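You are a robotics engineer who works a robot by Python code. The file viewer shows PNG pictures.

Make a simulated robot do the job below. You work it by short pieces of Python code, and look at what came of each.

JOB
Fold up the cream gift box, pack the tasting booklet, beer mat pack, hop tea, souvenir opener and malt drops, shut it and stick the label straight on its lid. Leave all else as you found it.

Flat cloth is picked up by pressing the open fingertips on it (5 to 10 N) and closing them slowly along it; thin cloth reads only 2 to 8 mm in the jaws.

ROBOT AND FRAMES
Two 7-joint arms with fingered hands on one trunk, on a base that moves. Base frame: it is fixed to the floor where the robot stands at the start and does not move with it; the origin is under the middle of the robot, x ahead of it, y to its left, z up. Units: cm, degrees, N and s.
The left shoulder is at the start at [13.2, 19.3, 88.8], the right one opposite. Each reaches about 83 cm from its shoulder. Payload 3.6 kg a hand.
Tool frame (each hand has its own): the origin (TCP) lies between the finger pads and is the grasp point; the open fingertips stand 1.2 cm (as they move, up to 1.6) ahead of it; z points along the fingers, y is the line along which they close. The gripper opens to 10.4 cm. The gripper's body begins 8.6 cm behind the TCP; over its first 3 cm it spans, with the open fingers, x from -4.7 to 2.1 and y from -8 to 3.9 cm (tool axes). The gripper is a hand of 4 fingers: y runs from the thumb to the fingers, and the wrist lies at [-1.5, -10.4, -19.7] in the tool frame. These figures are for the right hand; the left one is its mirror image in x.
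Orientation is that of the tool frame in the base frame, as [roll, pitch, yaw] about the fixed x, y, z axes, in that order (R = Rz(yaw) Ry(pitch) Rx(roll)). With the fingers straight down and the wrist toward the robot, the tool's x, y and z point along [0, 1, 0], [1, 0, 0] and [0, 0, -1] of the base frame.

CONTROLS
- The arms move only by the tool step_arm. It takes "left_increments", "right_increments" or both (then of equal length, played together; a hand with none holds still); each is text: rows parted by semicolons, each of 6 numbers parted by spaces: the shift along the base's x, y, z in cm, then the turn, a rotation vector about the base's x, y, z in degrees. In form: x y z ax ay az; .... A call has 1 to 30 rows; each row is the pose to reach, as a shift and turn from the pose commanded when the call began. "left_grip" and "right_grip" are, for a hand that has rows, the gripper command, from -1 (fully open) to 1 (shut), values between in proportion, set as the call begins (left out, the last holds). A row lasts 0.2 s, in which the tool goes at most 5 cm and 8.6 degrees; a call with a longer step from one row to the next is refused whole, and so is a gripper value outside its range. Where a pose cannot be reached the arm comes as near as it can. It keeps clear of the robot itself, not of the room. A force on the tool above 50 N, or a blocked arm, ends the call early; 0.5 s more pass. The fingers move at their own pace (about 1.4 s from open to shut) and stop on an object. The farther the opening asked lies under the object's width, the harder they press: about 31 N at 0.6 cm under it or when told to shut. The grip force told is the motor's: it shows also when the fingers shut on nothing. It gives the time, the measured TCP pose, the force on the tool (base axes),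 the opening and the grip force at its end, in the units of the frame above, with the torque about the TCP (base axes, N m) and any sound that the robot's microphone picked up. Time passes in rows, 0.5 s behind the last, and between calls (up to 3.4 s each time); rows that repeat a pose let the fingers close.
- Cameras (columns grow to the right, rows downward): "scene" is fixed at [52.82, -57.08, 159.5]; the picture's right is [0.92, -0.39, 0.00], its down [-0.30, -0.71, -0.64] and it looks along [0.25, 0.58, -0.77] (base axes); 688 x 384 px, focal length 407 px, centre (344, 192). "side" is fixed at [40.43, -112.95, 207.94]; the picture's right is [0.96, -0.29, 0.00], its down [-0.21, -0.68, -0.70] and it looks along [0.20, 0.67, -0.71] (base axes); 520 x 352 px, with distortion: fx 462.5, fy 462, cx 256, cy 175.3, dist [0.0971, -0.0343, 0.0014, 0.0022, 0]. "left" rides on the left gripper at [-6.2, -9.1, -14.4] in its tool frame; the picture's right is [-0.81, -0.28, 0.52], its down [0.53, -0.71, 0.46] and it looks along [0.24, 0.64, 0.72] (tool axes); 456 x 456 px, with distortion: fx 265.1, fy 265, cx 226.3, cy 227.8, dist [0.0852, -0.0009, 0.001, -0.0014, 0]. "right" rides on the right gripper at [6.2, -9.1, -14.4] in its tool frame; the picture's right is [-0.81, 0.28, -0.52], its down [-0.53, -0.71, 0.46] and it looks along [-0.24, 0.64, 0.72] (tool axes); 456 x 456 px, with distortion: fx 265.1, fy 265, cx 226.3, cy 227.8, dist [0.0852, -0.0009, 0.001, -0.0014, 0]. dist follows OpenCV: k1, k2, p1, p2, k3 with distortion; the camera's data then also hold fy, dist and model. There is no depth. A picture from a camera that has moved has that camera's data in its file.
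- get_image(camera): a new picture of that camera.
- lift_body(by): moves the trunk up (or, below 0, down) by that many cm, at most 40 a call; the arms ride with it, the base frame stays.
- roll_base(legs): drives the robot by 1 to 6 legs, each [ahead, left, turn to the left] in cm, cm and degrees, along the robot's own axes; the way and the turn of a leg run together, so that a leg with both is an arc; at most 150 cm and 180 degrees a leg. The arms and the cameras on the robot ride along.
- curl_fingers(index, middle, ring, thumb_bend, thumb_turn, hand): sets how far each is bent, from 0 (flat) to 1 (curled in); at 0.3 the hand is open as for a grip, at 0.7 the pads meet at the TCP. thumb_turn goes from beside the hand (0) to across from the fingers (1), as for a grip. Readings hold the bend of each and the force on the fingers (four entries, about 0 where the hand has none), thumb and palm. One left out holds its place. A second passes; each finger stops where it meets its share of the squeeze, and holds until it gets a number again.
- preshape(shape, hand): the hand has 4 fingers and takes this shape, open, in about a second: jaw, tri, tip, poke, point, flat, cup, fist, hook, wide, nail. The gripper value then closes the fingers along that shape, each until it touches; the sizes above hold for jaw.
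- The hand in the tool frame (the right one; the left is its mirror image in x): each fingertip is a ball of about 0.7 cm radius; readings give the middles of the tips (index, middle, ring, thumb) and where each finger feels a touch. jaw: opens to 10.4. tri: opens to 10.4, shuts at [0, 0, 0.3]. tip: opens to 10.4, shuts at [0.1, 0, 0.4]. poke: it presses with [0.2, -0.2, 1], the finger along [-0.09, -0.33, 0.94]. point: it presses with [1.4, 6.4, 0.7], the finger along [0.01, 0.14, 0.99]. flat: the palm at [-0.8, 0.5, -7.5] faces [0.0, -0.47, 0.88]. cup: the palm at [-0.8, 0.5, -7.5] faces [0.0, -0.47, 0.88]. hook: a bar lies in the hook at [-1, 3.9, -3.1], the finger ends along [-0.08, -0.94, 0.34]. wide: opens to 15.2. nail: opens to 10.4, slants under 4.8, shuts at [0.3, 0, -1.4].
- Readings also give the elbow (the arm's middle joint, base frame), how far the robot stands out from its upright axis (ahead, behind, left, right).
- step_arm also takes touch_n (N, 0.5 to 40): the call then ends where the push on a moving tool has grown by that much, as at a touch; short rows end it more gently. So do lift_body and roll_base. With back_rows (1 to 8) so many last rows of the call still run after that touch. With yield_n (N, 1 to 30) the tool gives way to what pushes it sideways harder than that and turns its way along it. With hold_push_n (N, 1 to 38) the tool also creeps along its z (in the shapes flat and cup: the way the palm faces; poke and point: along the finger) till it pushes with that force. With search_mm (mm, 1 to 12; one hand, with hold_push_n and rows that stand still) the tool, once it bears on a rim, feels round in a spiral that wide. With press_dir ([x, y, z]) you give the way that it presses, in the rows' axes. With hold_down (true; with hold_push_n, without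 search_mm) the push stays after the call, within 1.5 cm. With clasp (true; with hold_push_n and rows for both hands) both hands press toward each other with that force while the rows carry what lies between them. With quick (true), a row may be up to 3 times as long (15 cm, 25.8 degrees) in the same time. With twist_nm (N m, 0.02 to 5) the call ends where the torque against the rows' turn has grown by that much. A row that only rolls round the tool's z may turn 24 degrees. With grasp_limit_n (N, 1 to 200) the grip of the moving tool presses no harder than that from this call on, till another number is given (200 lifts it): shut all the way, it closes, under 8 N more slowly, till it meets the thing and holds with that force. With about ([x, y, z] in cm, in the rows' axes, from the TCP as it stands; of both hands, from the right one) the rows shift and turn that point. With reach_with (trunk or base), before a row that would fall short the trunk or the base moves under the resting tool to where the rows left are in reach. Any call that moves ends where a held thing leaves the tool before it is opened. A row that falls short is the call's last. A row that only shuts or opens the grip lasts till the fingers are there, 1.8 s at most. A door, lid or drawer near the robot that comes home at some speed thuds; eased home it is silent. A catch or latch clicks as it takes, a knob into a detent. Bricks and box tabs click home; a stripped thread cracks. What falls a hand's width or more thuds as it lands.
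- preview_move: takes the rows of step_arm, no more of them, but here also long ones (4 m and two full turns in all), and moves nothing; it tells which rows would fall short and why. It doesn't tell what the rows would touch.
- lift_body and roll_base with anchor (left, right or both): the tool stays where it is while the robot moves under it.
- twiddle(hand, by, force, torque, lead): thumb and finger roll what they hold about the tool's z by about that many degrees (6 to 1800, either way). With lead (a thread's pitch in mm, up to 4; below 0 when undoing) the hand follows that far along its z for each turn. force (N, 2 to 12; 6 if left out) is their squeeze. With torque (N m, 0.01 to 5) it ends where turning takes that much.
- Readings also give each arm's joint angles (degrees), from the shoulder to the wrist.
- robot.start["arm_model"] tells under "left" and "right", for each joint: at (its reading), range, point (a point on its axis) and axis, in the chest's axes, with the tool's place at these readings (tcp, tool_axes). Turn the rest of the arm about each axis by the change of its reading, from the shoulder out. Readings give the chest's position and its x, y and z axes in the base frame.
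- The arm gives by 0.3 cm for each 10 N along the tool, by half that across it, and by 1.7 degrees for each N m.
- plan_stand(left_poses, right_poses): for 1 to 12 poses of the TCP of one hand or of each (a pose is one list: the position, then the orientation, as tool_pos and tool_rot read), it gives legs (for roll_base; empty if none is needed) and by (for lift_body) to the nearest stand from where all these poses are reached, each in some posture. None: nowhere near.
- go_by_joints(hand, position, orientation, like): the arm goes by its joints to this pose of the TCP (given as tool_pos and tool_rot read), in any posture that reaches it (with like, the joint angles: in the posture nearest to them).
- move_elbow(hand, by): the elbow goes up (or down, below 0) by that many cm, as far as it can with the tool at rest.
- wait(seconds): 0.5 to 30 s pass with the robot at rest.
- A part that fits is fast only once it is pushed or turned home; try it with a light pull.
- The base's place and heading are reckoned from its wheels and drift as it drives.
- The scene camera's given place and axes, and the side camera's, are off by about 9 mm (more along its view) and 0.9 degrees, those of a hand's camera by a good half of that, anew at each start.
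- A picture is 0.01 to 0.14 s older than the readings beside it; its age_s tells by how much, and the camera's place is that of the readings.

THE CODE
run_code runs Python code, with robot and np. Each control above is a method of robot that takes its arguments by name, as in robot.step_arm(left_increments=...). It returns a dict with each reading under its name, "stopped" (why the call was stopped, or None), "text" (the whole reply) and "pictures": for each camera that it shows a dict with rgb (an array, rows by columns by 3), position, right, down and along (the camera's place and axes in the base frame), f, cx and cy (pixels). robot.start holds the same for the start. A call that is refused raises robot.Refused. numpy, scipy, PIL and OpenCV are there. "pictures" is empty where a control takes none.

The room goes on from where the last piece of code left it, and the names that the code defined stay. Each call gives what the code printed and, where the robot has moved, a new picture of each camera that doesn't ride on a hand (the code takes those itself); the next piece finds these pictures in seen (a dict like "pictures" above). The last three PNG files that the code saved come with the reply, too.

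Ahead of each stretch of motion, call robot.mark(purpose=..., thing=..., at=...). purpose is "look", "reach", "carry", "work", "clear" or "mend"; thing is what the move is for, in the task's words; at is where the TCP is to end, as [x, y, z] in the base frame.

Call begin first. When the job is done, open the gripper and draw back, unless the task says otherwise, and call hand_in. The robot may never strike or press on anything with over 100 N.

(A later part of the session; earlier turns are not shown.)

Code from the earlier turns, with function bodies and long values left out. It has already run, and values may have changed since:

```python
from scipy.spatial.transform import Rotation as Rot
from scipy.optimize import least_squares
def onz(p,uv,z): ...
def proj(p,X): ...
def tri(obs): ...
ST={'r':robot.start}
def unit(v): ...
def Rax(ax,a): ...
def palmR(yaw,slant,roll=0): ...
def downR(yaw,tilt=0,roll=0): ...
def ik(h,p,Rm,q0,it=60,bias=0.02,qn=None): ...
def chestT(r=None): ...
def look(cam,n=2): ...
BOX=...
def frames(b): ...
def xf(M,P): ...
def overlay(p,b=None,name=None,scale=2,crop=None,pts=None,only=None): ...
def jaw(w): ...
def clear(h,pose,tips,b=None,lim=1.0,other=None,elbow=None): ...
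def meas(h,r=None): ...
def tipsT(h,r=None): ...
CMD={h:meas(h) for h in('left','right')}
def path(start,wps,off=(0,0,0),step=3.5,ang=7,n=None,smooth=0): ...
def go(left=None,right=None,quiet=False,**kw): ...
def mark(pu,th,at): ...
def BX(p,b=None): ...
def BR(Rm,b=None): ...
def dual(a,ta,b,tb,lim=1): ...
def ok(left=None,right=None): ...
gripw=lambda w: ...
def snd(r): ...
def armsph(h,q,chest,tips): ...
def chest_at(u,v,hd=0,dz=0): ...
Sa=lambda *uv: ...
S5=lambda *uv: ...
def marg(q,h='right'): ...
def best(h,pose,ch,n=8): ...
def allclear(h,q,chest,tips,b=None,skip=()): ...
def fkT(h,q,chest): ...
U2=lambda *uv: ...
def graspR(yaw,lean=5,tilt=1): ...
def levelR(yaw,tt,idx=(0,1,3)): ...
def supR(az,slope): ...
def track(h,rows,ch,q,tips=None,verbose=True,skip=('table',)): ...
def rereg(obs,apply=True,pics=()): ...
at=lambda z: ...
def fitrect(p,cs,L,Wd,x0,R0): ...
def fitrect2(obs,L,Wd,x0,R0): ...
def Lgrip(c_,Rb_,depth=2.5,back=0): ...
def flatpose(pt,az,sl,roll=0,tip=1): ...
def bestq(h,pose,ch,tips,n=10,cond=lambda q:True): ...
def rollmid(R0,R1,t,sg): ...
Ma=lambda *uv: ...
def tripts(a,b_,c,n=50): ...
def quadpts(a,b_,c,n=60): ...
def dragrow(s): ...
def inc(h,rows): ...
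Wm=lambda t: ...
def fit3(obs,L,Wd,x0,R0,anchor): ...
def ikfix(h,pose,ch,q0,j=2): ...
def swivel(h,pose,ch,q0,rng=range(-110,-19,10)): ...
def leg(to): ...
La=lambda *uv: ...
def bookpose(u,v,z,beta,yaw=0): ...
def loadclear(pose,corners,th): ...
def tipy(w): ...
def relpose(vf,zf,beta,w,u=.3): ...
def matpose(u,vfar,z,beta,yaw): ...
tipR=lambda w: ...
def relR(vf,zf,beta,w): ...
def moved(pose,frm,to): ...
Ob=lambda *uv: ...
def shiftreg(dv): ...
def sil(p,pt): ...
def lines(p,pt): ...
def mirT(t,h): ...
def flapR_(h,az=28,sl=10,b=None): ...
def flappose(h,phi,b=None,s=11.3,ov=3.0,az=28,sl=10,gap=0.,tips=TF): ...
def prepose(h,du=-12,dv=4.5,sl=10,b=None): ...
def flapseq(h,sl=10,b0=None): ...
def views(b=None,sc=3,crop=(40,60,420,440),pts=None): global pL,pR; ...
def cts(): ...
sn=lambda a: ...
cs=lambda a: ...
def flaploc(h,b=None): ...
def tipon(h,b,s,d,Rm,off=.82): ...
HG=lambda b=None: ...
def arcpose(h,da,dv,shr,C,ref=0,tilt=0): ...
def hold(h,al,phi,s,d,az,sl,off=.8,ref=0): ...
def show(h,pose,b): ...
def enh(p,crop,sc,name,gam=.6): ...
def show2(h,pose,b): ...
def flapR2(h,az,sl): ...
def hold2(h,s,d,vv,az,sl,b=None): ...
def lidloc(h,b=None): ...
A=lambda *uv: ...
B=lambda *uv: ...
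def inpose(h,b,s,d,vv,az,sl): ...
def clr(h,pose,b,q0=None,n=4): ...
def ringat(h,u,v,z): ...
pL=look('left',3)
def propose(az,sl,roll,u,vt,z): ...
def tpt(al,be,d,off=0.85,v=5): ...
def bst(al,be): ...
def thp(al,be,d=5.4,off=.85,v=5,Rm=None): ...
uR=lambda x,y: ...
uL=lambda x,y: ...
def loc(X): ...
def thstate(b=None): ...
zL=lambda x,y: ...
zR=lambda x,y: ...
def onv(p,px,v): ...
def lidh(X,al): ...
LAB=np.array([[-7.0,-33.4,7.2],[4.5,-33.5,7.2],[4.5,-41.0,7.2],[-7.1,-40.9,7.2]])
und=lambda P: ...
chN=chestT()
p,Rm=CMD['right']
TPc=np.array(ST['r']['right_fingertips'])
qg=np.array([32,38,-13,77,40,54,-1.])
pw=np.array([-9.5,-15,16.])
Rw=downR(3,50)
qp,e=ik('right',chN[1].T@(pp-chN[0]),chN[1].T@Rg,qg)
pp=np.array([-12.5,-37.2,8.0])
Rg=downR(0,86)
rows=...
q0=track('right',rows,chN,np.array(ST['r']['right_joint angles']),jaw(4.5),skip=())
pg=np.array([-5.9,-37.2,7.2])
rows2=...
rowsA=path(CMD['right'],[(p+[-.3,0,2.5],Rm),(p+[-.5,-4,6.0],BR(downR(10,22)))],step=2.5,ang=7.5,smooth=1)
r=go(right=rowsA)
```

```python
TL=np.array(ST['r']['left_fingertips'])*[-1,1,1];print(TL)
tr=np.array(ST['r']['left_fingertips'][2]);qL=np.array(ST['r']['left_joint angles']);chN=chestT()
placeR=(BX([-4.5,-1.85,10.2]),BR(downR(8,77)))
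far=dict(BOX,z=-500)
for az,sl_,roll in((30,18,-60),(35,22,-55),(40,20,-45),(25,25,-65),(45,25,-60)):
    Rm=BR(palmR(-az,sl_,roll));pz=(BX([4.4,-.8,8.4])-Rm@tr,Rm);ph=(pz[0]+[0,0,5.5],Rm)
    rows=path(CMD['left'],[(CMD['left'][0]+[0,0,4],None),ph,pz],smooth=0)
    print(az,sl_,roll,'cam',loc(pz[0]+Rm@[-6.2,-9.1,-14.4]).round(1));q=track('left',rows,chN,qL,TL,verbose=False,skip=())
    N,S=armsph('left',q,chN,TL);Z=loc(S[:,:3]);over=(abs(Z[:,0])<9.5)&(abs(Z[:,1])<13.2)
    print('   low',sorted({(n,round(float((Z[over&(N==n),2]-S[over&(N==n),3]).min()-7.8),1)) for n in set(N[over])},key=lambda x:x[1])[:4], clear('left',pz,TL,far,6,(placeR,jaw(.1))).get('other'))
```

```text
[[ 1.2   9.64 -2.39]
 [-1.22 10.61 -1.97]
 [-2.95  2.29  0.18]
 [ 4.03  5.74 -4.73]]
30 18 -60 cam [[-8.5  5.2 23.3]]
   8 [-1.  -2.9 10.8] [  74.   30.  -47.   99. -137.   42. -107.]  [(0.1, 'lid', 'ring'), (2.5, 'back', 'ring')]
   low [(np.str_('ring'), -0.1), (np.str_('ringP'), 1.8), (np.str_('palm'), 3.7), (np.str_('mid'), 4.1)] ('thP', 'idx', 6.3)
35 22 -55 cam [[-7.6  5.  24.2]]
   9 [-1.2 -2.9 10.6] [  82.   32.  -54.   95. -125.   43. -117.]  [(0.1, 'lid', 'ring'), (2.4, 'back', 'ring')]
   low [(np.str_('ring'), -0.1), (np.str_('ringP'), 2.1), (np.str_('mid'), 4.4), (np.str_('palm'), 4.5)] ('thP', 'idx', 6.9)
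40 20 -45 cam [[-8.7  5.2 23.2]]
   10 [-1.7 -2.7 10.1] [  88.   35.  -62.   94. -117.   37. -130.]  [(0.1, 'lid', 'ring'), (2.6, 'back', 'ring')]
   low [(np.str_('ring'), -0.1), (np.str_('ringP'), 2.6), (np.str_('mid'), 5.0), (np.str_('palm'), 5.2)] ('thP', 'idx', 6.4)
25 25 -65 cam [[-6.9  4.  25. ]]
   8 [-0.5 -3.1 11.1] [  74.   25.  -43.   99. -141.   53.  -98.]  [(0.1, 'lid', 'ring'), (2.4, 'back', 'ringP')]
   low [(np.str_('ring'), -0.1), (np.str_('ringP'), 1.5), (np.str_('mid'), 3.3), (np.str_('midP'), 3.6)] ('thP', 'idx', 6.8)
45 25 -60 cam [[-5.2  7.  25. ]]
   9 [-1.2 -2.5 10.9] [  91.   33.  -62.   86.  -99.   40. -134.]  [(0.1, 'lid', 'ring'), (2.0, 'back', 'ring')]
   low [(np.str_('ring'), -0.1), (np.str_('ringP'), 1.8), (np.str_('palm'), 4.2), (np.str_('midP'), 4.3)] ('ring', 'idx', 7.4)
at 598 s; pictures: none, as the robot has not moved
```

```python
RLp=BR(palmR(-35,22,-55));pzL=BX([4.4,-.8,8.4])-RLp@tr;phL=pzL+[0,0,6]
Rg=downR(8,88);pp=np.array([-12.0,-38.0,7.6])
rowsR=path(CMD['right'],[(np.array([-9.,-16,14.8]),downR(6,55)),(np.array([-11.3,-28,11.]),downR(7,77)),(pp,Rg)],step=3.5,ang=7.5,smooth=2)
rowsL=path(CMD['left'],[(CMD['left'][0]+[.5,0,3],None),(phL,RLp)],n=len(rowsR),smooth=1)
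q0=track('right',rowsR,chN,np.array(ST['r']['right_joint angles']),jaw(4),verbose=False,skip=())
q1=track('left',rowsL,chN,qL,TL,skip=())
dual(rowsL,TL,rowsR,jaw(5.4),2)
if ok(left=rowsL,right=rowsR):
    mark('reach','label',[-5.9,-37.2,7.2])
    r=go(left=rowsL,right=rowsR,right_grip=gripw(4))
    print(r['right_shape'],r['right_fingertips'],r['left_fingertips'])
    pR=look('right',3);pL=look('left',3)
    overlay(pR,BOX,'a.png',2,None,np.vstack([LAB,tipsT('right')]),only=[]);overlay(pL,BOX,'b.png',2,None,LAB,only=['lid','front'])
```

```text
11 [-12.  -38.    7.6] [ 65.  69. -88.  85. -98. -88. 170.]  [(4.3, 'table', 'th'), (4.6, 'label', 'mid')]
   0 [-12.1  12.9  14.2] [  25.   49.  -14.  123. -136.    7.  -89.]  [(3.2, 'outL', 'ring'), (3.2, 's1L', 'ring')]
   1 [-11.4  12.1  15.2] [  29.   49.  -15.  124. -136.   11.  -89.]  [(3.9, 'outL', 'ring'), (3.9, 's1L', 'ring')]
   2 [-10.4  10.7  15.5] [  35.   50.  -19.  123. -135.   15.  -90.]  [(4.2, 'outL', 'ring'), (4.2, 's1L', 'ring')]
   3 [-9.4  9.2 15.7] [  42.   50.  -24.  122. -135.   19.  -91.]  [(4.4, 's1L', 'ring'), (4.4, 's2L', 'ring')]
   4 [-8.4  7.7 15.8] [  49.   50.  -29.  120. -134.   23.  -93.]  [(4.8, 'lid', 'ring'), (4.8, 's1L', 'ring')]
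   5 [-7.3  6.2 15.9] [  56.   48.  -33.  118. -132.   27.  -95.]  [(5.0, 'lid', 'ring'), (5.3, 's1L', 'ring')]
   6 [-6.3  4.7 16. ] [  62.   47.  -37.  116. -130.   31.  -98.]  [(5.2, 'lid', 'ring'), (6.0, 's1L', 'ringP')]
   7 [-5.3  3.2 16.1] [  68.   44.  -41.  113. -129.   35. -101.]  [(5.3, 'lid', 'ring'), (6.9, 's1L', 'ringP')]
   8 [-4.3  1.6 16.3] [  74.   42.  -44.  110. -127.   39. -104.]  [(5.5, 'lid', 'ring'), (7.9, 's1L', 'ringP')]
   9 [-3.3  0.1 16.4] [  79.   39.  -47.  107. -125.   43. -107.]  [(5.7, 'lid', 'ring'), (7.9, 'back', 'ring')]
   10 [-2.2 -1.4 16.5] [  83.   36.  -49.  103. -124.   47. -110.]  [(5.9, 'lid', 'ring'), (7.3, 'back', 'ring')]
   11 [-1.2 -2.9 16.6] [  88.   32.  -52.   98. -122.   50. -114.]  [(6.1, 'lid', 'ring'), (6.9, 'back', 'ring')]
   left err [0.16 0.25 0.14] 0.4
   right err [-0.01 -0.06 -0.16] 0.4
t=601.1 stopped=None
 L T=[-1.04 -2.63 16.77] F=[-0.32 -0.01 -0.3 ] w=3.85 g=0.0 q=[  88.   32.  -51.   98. -122.   50. -115.] ff=[0.0, 0.0, 0.0, 0.1, 0.0, 0.1]
 R T=[-12.01 -38.06   7.44] F=[-0.45 -0.81 -0.2 ] w=3.9 g=0.1 q=[ 65.  69. -88.  84. -98. -88. 171.] ff=[0.0, 0.0, 0.0, 0.1, 0.0, 0.1]
 left joints allow a turn about the tool's z of: [30.0, -130.0]
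 right joints allow a turn about the tool's z of: [0.0, -110.0]
 stops so far: 1
jaw [[0.55, 2.74, 0.4], [-1.07, 2.75, 0.39], [-2.69, 2.77, 0.06], [0.01, -2.81, 0.28]] [[-1.2, 9.64, -2.39], [1.22, 10.61, -1.97], [2.95, 2.29, 0.18], [-4.03, 5.74, -4.73]]
at 601 s; pictures: scene, side, a.png, b.png
```

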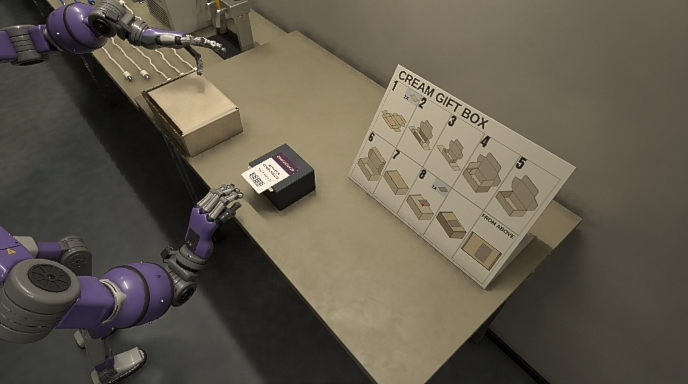

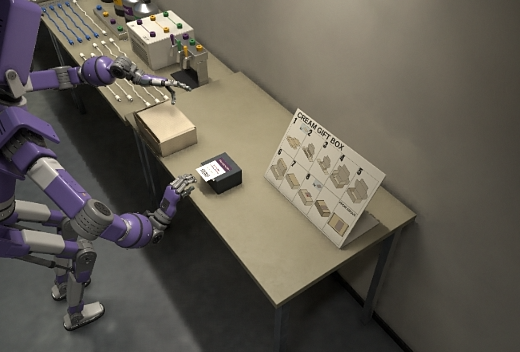

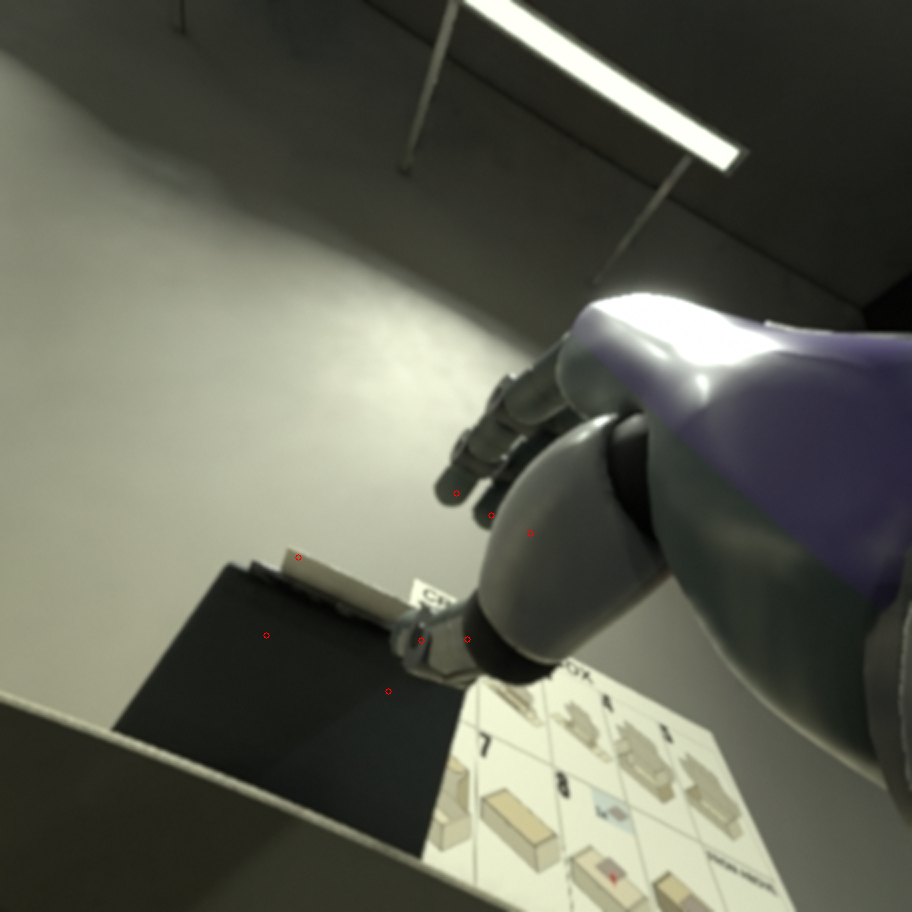

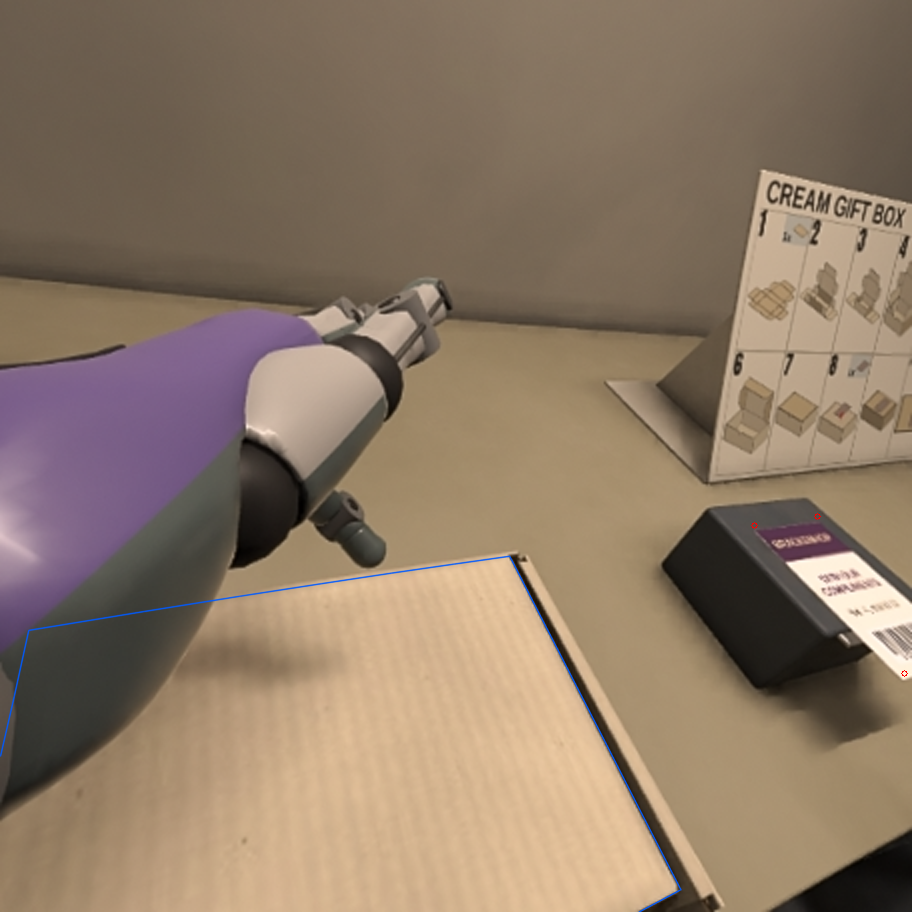

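```python
print(tri([(pR,U2(289,548)),(pL,U2(905,682))]),tri([(pR,U2(250,560)),(pL,U2(838,637))]))
for nm,px in(('nearL',(905,682)),('farL',(756,530)),('farR',(820,522))):print(nm,onz(pL,U2(*px),7.2))
qR=np.array(ST['r']['right_joint angles']);chN=chestT()
for yaw in(0,-4,-8):
    q,e=ik('right',chN[1].T@(np.array([-5.9,-37.0,7.3])-chN[0]),chN[1].T@downR(yaw,90),qR);print(yaw,q.round(0),round(e,2),allclear('right',q,chN,jaw(3)))
enh(pR,(100,230,290,350),6,'a.png',.6)
```

```text
(array([ -7.39, -32.91,   7.18]), array([0.06, 0.06])) (array([ -4.21, -31.47,   7.19]), array([0.19, 0.19]))
nearL [ -7.39 -32.78   7.2 ]
farL [  4.14 -33.21   7.2 ]
farR [  3.99 -40.66   7.2 ]
0 [ 68.  59. -85.  77. -92. -85. 163.] 0.0 [(1.2, 'disp', 'th'), (1.4, 'label', 'mid'), (3.4, 'table', 'cuff')]
-4 [ 67.  59. -84.  79. -89. -86. 158.] 0.0 [(1.2, 'disp', 'th'), (1.5, 'label', 'idx'), (3.4, 'table', 'cuff')]
-8 [ 67.  58. -83.  81. -87. -87. 153.] 0.0 [(1.2, 'disp', 'th'), (1.4, 'label', 'idx'), (3.5, 'table', 'cuff')]
at 601 s; pictures: a.png
```

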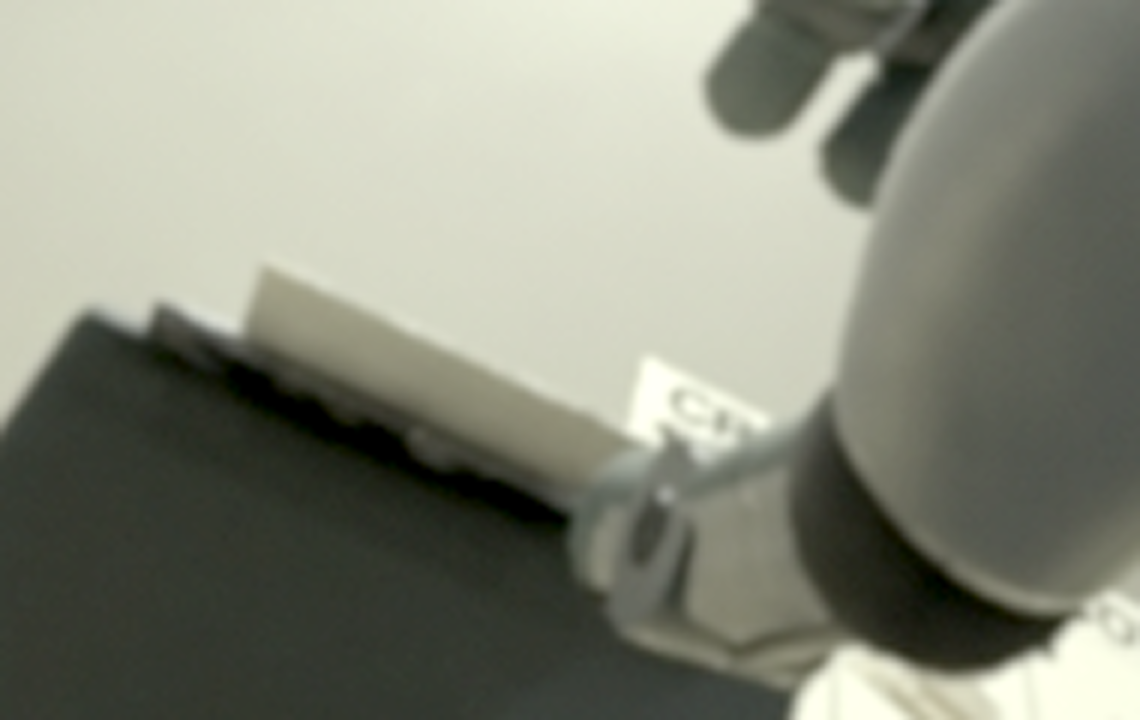

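```python
Rg=downR(-2,90);pg=np.array([-6.1,-36.5,7.33])
rows=path(CMD['right'],[(np.array([-9.,-36.7,7.4]),downR(0,90)),(pg,Rg)],step=1.1,ang=3.5,smooth=1)
mark('reach','label',pg)
r=go(right=rows+[rows[-1]],right_grip=gripw(2.6))
print(tipsT('right').round(2));cts()
pR=look('right',3);pL=look('left',3)
enh(pR,(60,200,330,400),4,'a.png',.6);enh(pL,(300,220,456,400),5,'b.png',.8)
```

```text
right err [-0.09  0.08  0.01] 0.2
t=602.7 stopped=None
 L T=[-1.   -2.75 16.77] F=[-0.36  0.21 -0.8 ] w=3.85 g=0.2 q=[  88.   32.  -51.   98. -122.   50. -115.] ff=[0.1, 0.0, 0.0, 0.1, 0.1, 0.1]
 R T=[ -6.19 -36.42   7.34] F=[ 0.12 -0.66  0.7 ] w=2.51 g=0.0 q=[ 67.  60. -84.  80. -91. -85. 159.] ff=[0.0, 0.1, 0.0, 0.0, 0.0, 0.0]
 right joints allow a turn about the tool's z of: [30.0, -180.0]
 stops so far: 1
[[ -5.8  -35.87   9.32]
 [ -5.84 -37.54   9.34]
 [ -6.29 -39.16   9.4 ]
 [ -5.91 -36.37   5.24]]
left [] meanF [-0.36  0.21 -0.8 ]
right [] meanF [ 0.12 -0.66  0.7 ]
at 603 s; pictures: scene, side, a.png, b.png
```

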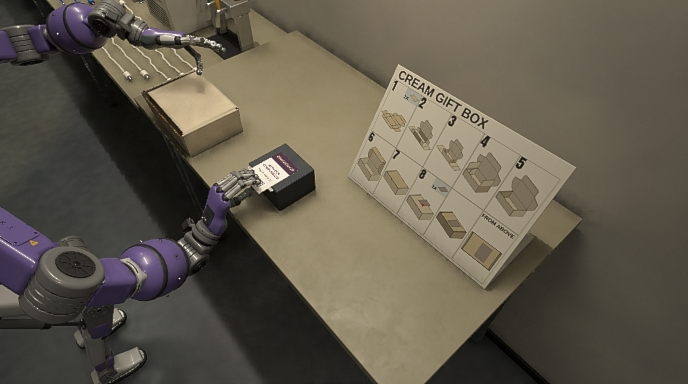

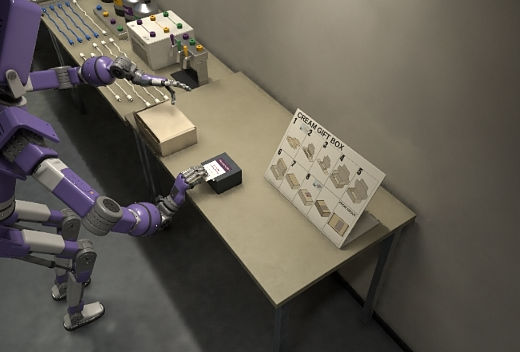

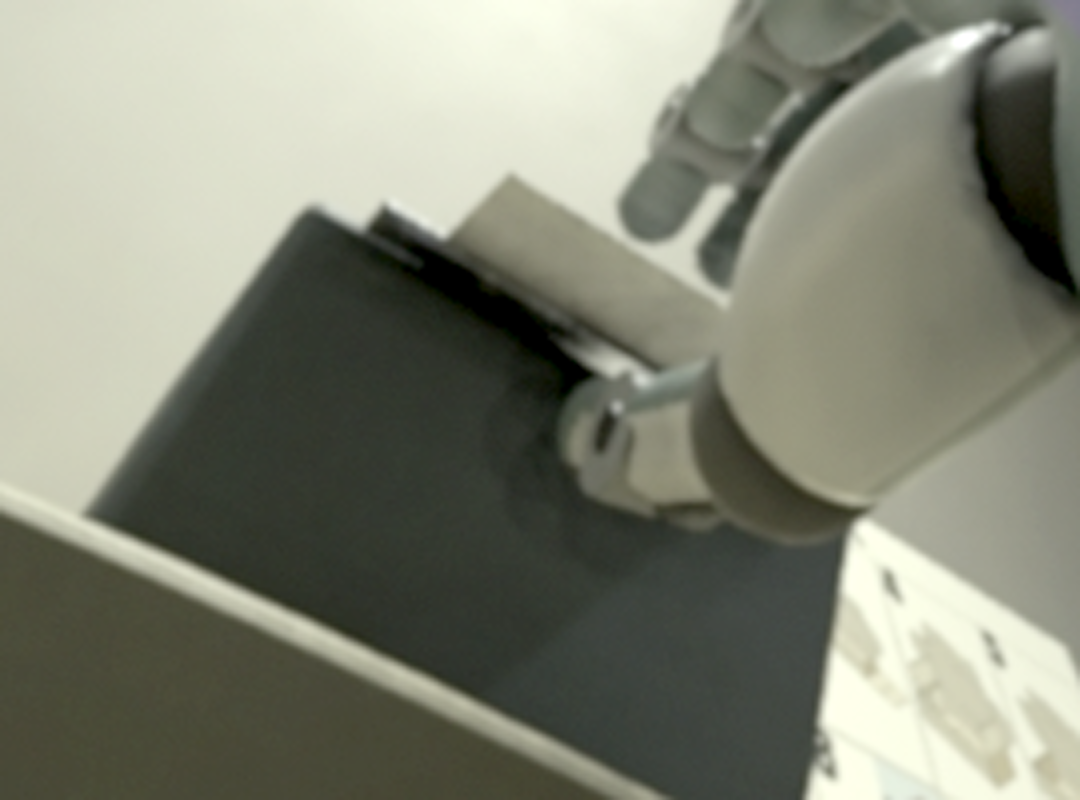

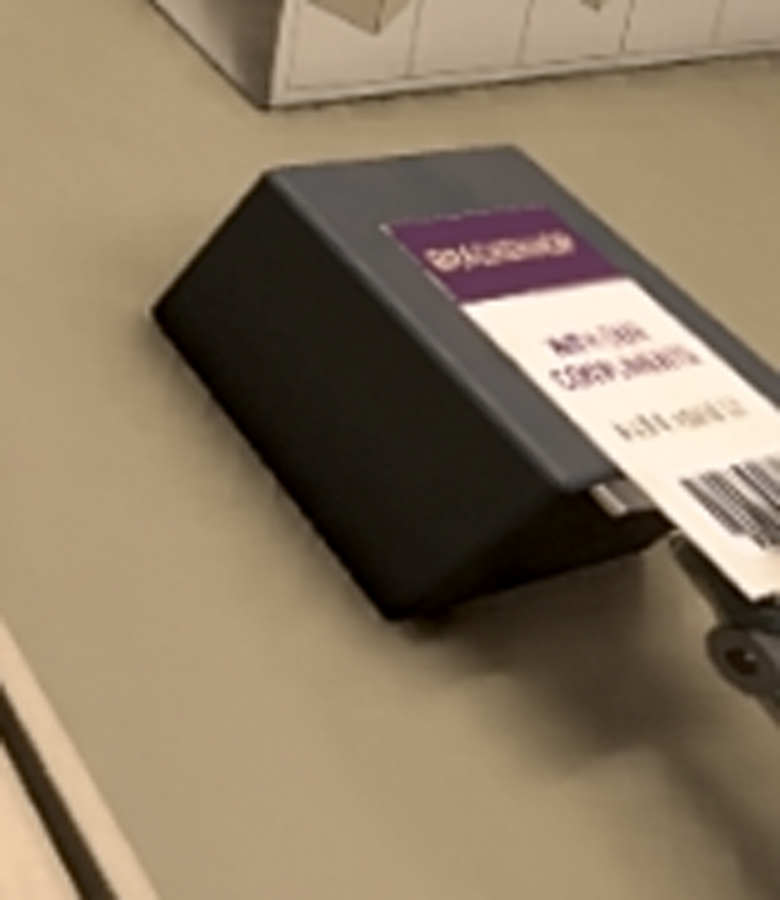

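```python
print(tri([(pR,np.array([512.5/4-.5+60,175.5/4-.5+200])),(pL,np.array([752.5/5-.5+300,600.5/5-.5+220]))]))
pR0,pL0=pR,pL
r=go(right=[CMD['right']]*4,right_grip=1,grasp_limit_n=14)
print(tipsT('right').round(2),r['right_touch'] if 'right_touch' in r else None);cts();snd(r)
pR=look('right',3);pL=look('left',3)
enh(pR,(60,200,330,400),4,'a.png',.6);enh(pL,(300,220,456,400),5,'b.png',.8)
```

```text
(array([ -7.32, -32.8 ,   7.14]), array([0.17, 0.17]))
   right err [-0.05  0.1   0.02] 0.4
t=604.5 stopped=None
 L T=[-1.   -2.73 16.76] F=[ 0.78 -0.54 -0.2 ] w=3.85 g=0.1 q=[  88.   32.  -51.   98. -122.   50. -115.] ff=[0.1, 0.0, 0.0, 0.0, 0.0, 0.0]
 R T=[ -6.15 -36.4    7.35] F=[ 1.59 -0.26  1.4 ] w=0.01 g=13.4 q=[ 67.  60. -84.  80. -91. -85. 159.] ff=[7.3, 2.9, 2.7, 0.0, 11.5, 0.0]
 left_mean force: [0.28, -0.02, -0.08]
 right_mean force: [0.17, 0.26, 0.47]
 right_touch: [[0.55, 0.01, 0.39], [-1.11, -0.02, 0.28], [-2.77, 0.0, 0.02], [0.01, -0.06, 0.23]]
 right joints allow a turn about the tool's z of: [30.0, -180.0]
 stops so far: 1
[[ -5.73 -35.76   7.81]
 [ -5.87 -37.51   7.92]
 [ -6.33 -39.21   7.84]
 [ -5.89 -36.44   6.67]] [[0.55, 0.01, 0.39], [-1.11, -0.02, 0.28], [-2.77, 0.0, 0.02], [0.01, -0.06, 0.23]]
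left [] meanF [ 0.26 -0.1  -0.08]
right [[-2.07, -35.51, 7.36], [-2.21, -37.17, 7.33], [-2.5, -38.82, 7.36], [-2.24, -36.05, 7.29]] meanF [0.24 0.2  0.47]
[]
at 605 s; pictures: scene, side, a.png, b.png
```

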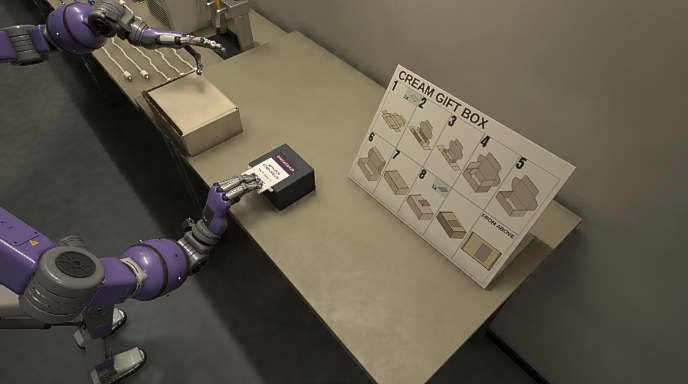

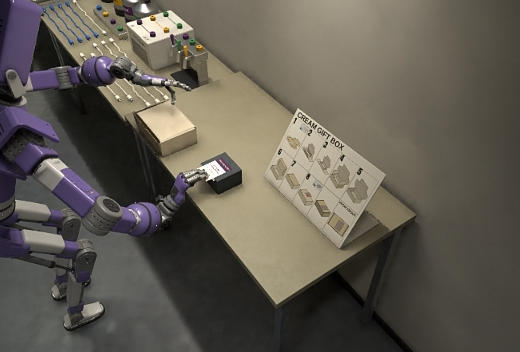

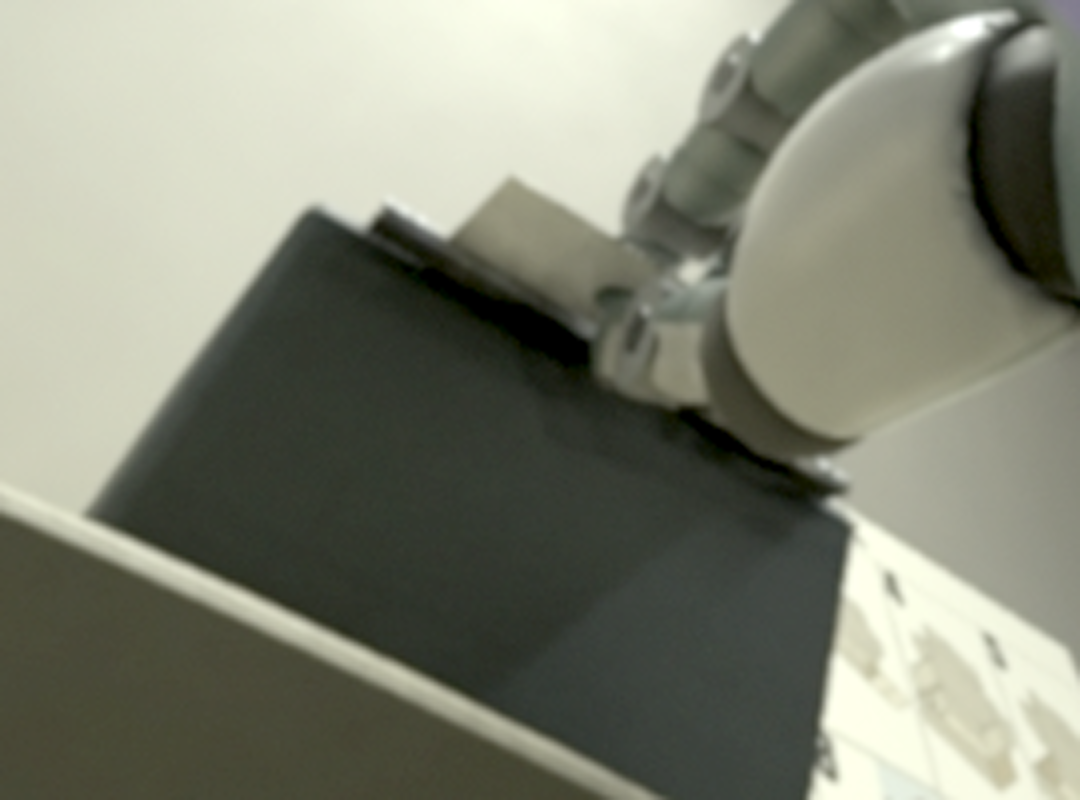

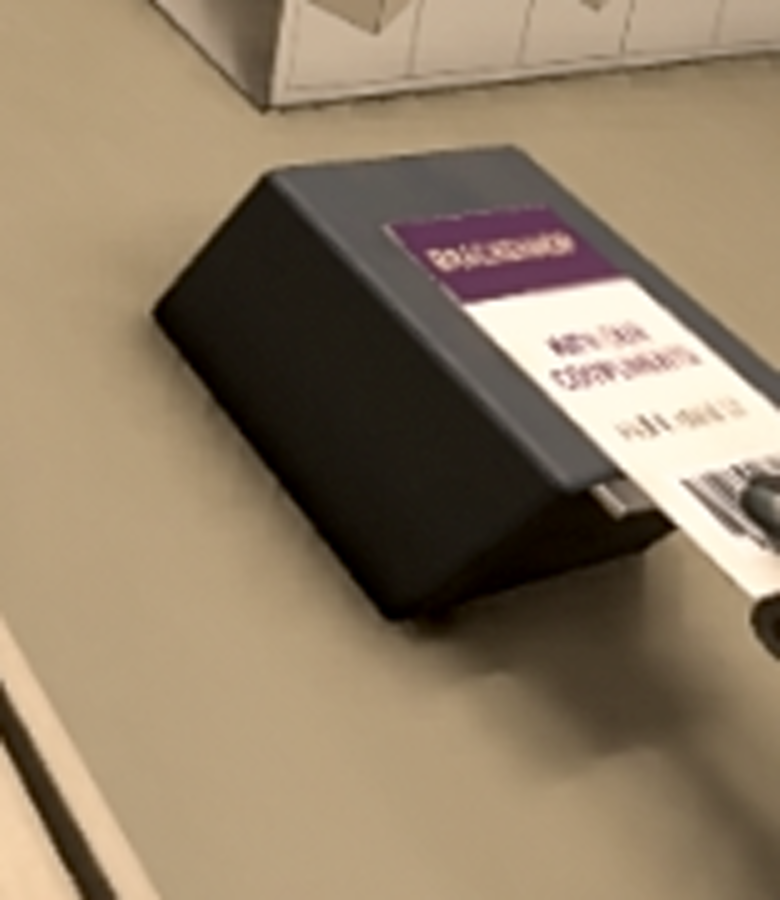

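```python
G0=meas('right');CMD['right']=G0
# label corners in the tool frame, as gripped
LAB0=np.array([[-7.35,-32.95,7.3],[4.15,-33.1,7.3],[4.1,-40.65,7.3],[-7.4,-40.5,7.3]])
LT=(LAB0-G0[0])@G0[1];print(LT.round(2))
def labpts(pose=None):
    p,Rm=pose or meas('right');return p+LT@Rm.T
far_=LT[1:3].mean(0);Fe=G0[0]+G0[1]@far_
R1=Rax([0,1,0],7)@G0[1];R2=Rax([0,1,0],10)@G0[1]
rows=path(G0,[(Fe+[-.4,0,.2],R1),(Fe+[-1.6,0,1.8],R2)],off=far_,step=.4,ang=2)
mark('carry','label',BX([-4.5,-1.85,10.2]))
r=go(right=rows,touch_n=7);cts();snd(r)
pR=look('right',3);pL=look('left',3)
overlay(pR,BOX,'a.png',2,None,labpts(),only=[]);overlay(pL,BOX,'b.png',5,(300,200,456,400),labpts(),only=[]);
```

```text
[[ 3.41 -0.04 -1.33]
 [ 3.68  0.01 10.17]
 [-3.86 -0.03 10.4 ]
 [-4.14 -0.08 -1.1 ]]
   right err [ 0.04 -0.05 -0.04] 0.2
t=607.0 stopped=None
 L T=[-0.99 -2.74 16.76] F=[-0.03 -0.1  -0.2 ] w=3.85 g=0.1 q=[  88.   32.  -51.   98. -122.   50. -115.] ff=[0.0, 0.0, 0.0, 0.1, 0.1, 0.1]
 R T=[ -7.54 -36.45  10.89] F=[0.21 0.36 0.6 ] w=0.01 g=13.9 q=[ 68.  72. -82. 100. -83. -73. 151.] ff=[8.5, 2.1, 1.6, 0.0, 12.1, 0.0]
 right_touch: [[0.75, -0.01, 0.43], [-1.1, -0.18, 0.25], [-2.64, -0.19, -0.06], [0.03, -0.1, 0.31]]
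 right joints allow a turn about the tool's z of: [220.0, -100.0]
 stops so far: 1
left [] meanF [-0.03 -0.1  -0.2 ]
right [[-3.42, -35.38, 10.8], [-3.67, -37.23, 10.68], [-4.01, -38.76, 10.74], [-3.57, -36.1, 10.74]] meanF [0.21 0.36 0.6 ]
[]
at 607 s; pictures: scene, side, a.png, b.png
```

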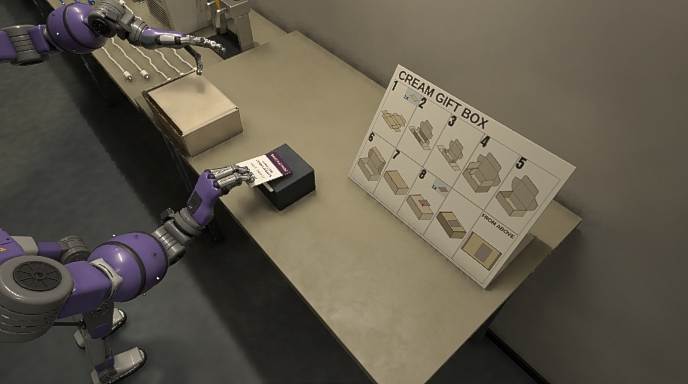

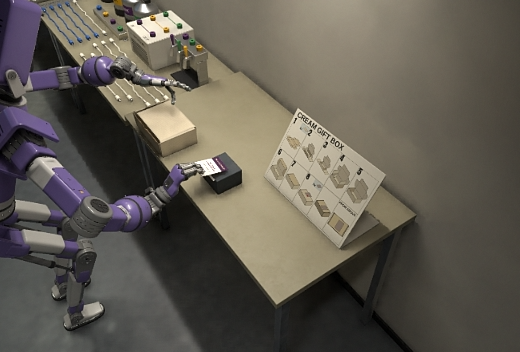

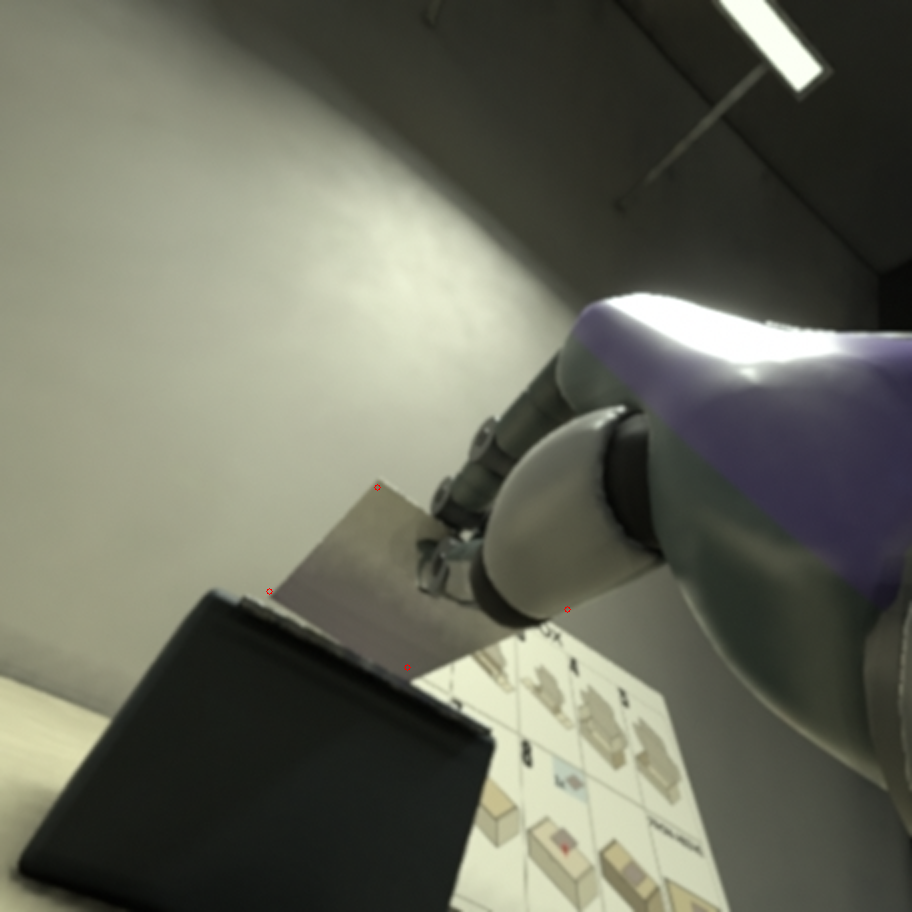

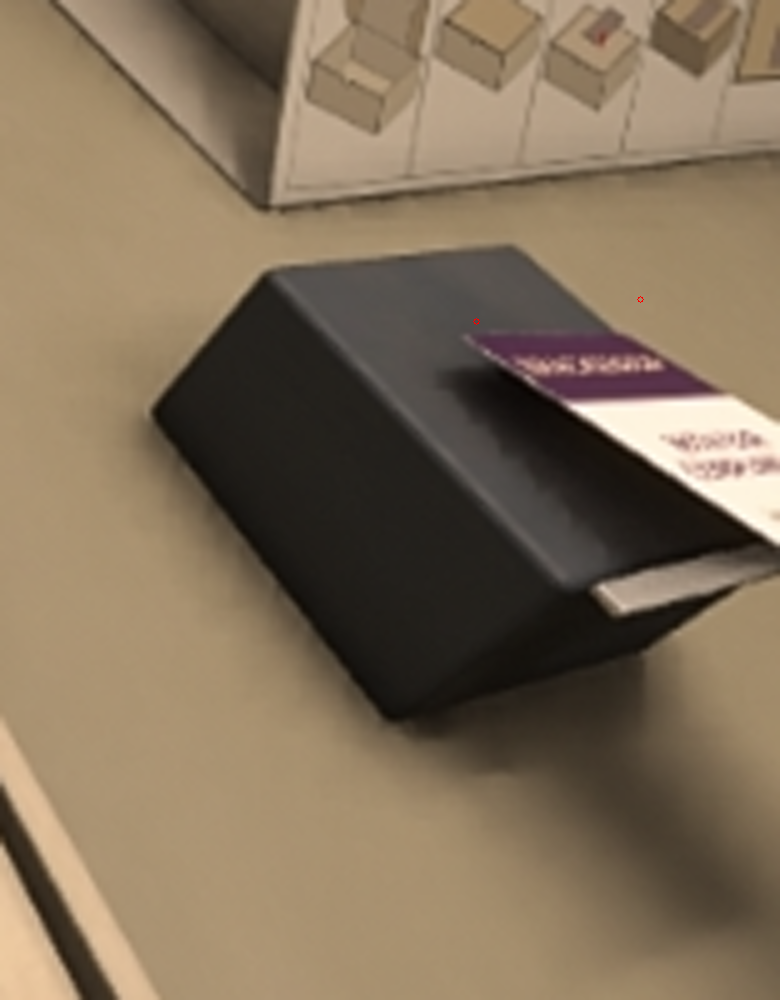

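```python
Rpl=BR(downR(-1.35,78));Fp=BX([5.9,-1.85,10.3])
p,Rm=CMD['right'];F0=p+Rm@far_
rows=path(CMD['right'],[(F0+[-.3,4,2.0],None),(Fp+[0,-12,1.2],Rpl),(Fp,Rpl)],off=far_,step=3.2,smooth=2)
for x in rows:print(loc(labpts(x))[:,2].min().round(1),end=' ')
q=track('right',rows,chN,np.array(ST['r']['right_joint angles']),jaw(.1),verbose=False,skip=('label',))
dual([CMD['left']],TL,rows,jaw(.1),3)
if ok(right=rows):
    r=go(right=rows+[rows[-1]]);cts()
    pR=look('right',4);pL=look('left',4)
    overlay(pR,BOX,'a.png',2,None,labpts(),only=['front']);overlay(pL,BOX,'b.png',2,None,labpts(),only=['lid']);
```

```text
10.2 10.9 11.2 11.3 11.3 11.4 11.3 11.2 10.9 10.6 10.3    10 [-7.2 -1.8 12.5] [ 70.  26. -83. 107. -74. -82.  97.]  [(2.8, 'front', 'thP'), (3.3, 'lid', 'thP')]
   right err [ 0.08 -0.21  0.05] 0.4
t=609.8 stopped=None
 L T=[-1.11 -2.63 16.82] F=[-0.97 -0.44 -0.9 ] w=3.85 g=0.0 q=[  88.   32.  -51.   98. -122.   50. -115.] ff=[0.0, 0.1, 0.0, 0.0, 0.0, 0.0]
 R T=[-7.14 -2.06 12.5 ] F=[-0.13 -0.8   0.8 ] w=0.01 g=14.2 q=[ 72.  27. -86. 107. -72. -84.  98.] ff=[9.4, 1.6, 1.8, 0.0, 12.7, 0.0]
 right_touch: [[0.69, 0.04, 0.44], [-1.13, -0.17, 0.17], [-2.75, -0.21, 0.01], [-0.03, -0.06, 0.32]]
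 right joints allow a turn about the tool's z of: [140.0, -240.0]
 stops so far: 1
left [] meanF [-0.97 -0.44 -0.9 ]
right [[-3.61, -1.05, 12.45], [-3.96, -2.87, 12.29], [-4.16, -4.48, 12.27], [-3.76, -1.77, 12.37]] meanF [-0.13 -0.8   0.8 ]
at 610 s; pictures: scene, side, a.png, b.png
```

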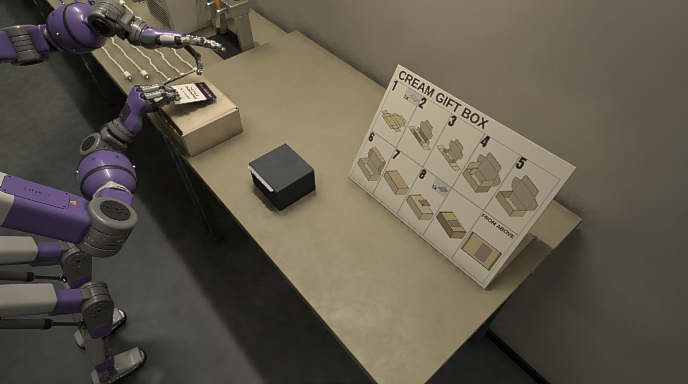

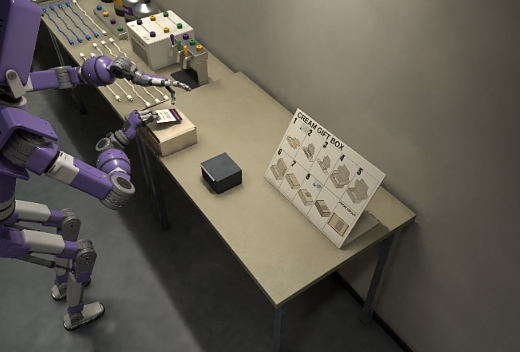

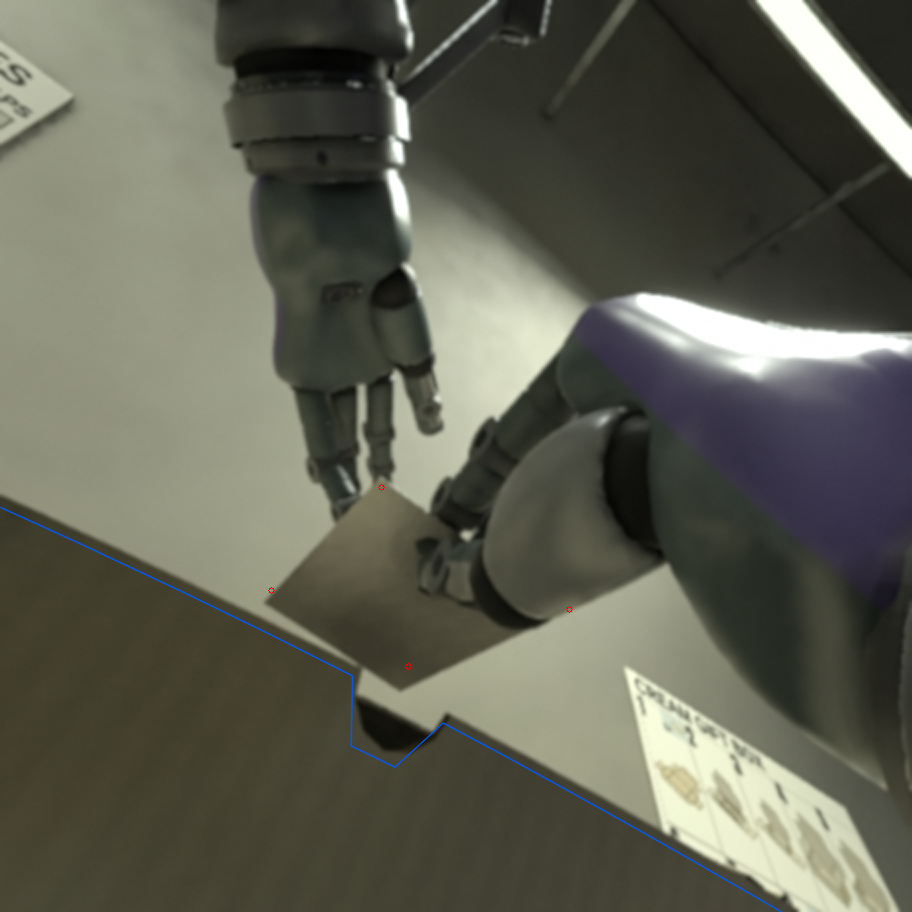

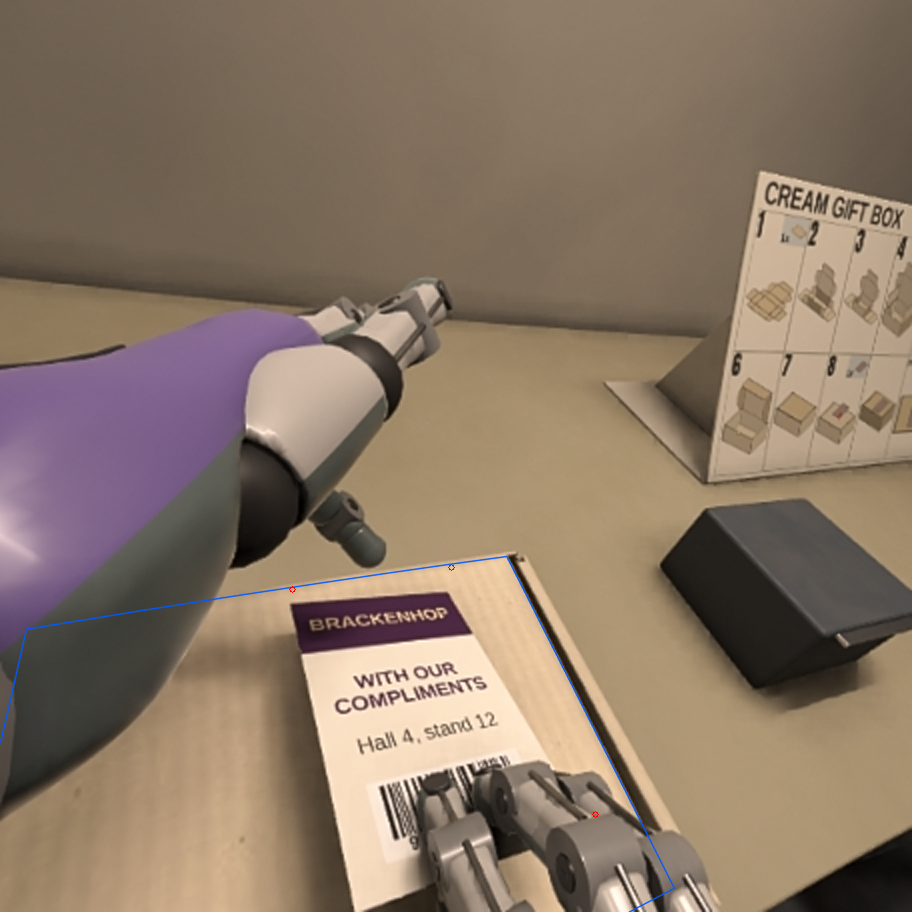

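```python
LW,LL=7.55,11.5
LC=np.array([[-LL/2,LW/2,0],[LL/2,LW/2,0],[LL/2,-LW/2,0],[-LL/2,-LW/2,0]])
def labX(x,size=None):
    C=LC if size is None else LC*[size[0]/LL,size[1]/LW,1]
    return xf(frames(BOX)['base'],C@Rot.from_euler('xyz',x[3:6],degrees=True).as_matrix().T+x[:3])
def fitlab(pts,eds,x0,fix=None):
    def g(x):
        X=labX(x);r_=[]
        for p,i,px in pts:r_+=list(proj(p,X[i:i+1])[0]-px)
        for p,i,j,px in eds:
            E=proj(p,np.linspace(X[i],X[j],60));k=np.argmin(np.linalg.norm(E[:-1]-px,axis=1));t_=unit(E[k+1]-E[k]);r_+=[t_[0]*(E[k]-px)[1]-t_[1]*(E[k]-px)[0]]
        for k,(m,sg) in (fix or {}).items():r_.append((x[k]-m)/sg)
        return np.array(r_)
    s=least_squares(g,x0);print('label',s.x.round(2),'res',s.fun.round(1));return s.x
ptsR=[(pR,0,U2(381,478)),(pR,1,U2(264,602)),(pR,2,U2(401,690))];edR=[(pR,2,3,U2(530,629)),(pR,0,3,U2(430,514))]
ptsL=[(pL,1,U2(291,603)),(pL,2,U2(448,591)),(pL,0,U2(356,911))];edL=[(pL,2,3,U2(549,762)),(pL,0,1,U2(330,790))]
x0=np.array([.3,-1.85,11.3,0,12,0.])
xa=fitlab(ptsR+ptsL,edR+edL,x0);xr=fitlab(ptsR,edR,xa);xl=fitlab(ptsL,edL,xa)
print(loc(labX(xa)).round(2));print(loc(labpts()).round(2))
for i,(a,b_) in enumerate(((U2(381,478),U2(356,911)),(U2(264,602),U2(291,603)),(U2(401,690),U2(448,591)))):
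    X,e=tri([(pR,a),(pL,b_)]);print(i,loc(X).round(2),e.round(2))
enh(pL,(120,260,380,456),4,'a.png',1)
```

```text
label [ 0.2  -1.92 11.1   5.45 16.45 -0.73] res [-0.8 -0.8 -0.2  0.6 -0.3  1.  -0.2 -1.1 -0.4 -0.9 -0.1  0.8  0.5 -0.3 -0.9  0.6]
label [ 0.32 -1.97 11.16  5.14 16.22 -0.42] res [-0.1  0.   0.2  0.2 -0.2 -0.2  0.1 -0.2]
label [ 0.23 -1.96 10.92  5.26 16.79 -0.89] res [ 0.2 -0.  -0.5  0.1 -0.4  0.1 -0.2  0.5]
[[-5.17  1.91 13.07]
 [ 5.86  1.77  9.81]
 [ 5.56 -5.75  9.13]
 [-5.47 -5.61 12.38]]
[[-5.29  1.7  12.76]
 [ 5.97  1.73 10.43]
 [ 6.01 -5.82 10.3 ]
 [-5.25 -5.85 12.62]]
0 [[-5.15  1.86 13.06]] [0.03 0.03]
1 [[5.72 1.78 9.85]] [0.01 0.01]
2 [[ 5.42 -5.69  9.2 ]] [0.02 0.02]
at 610 s; pictures: a.png
```

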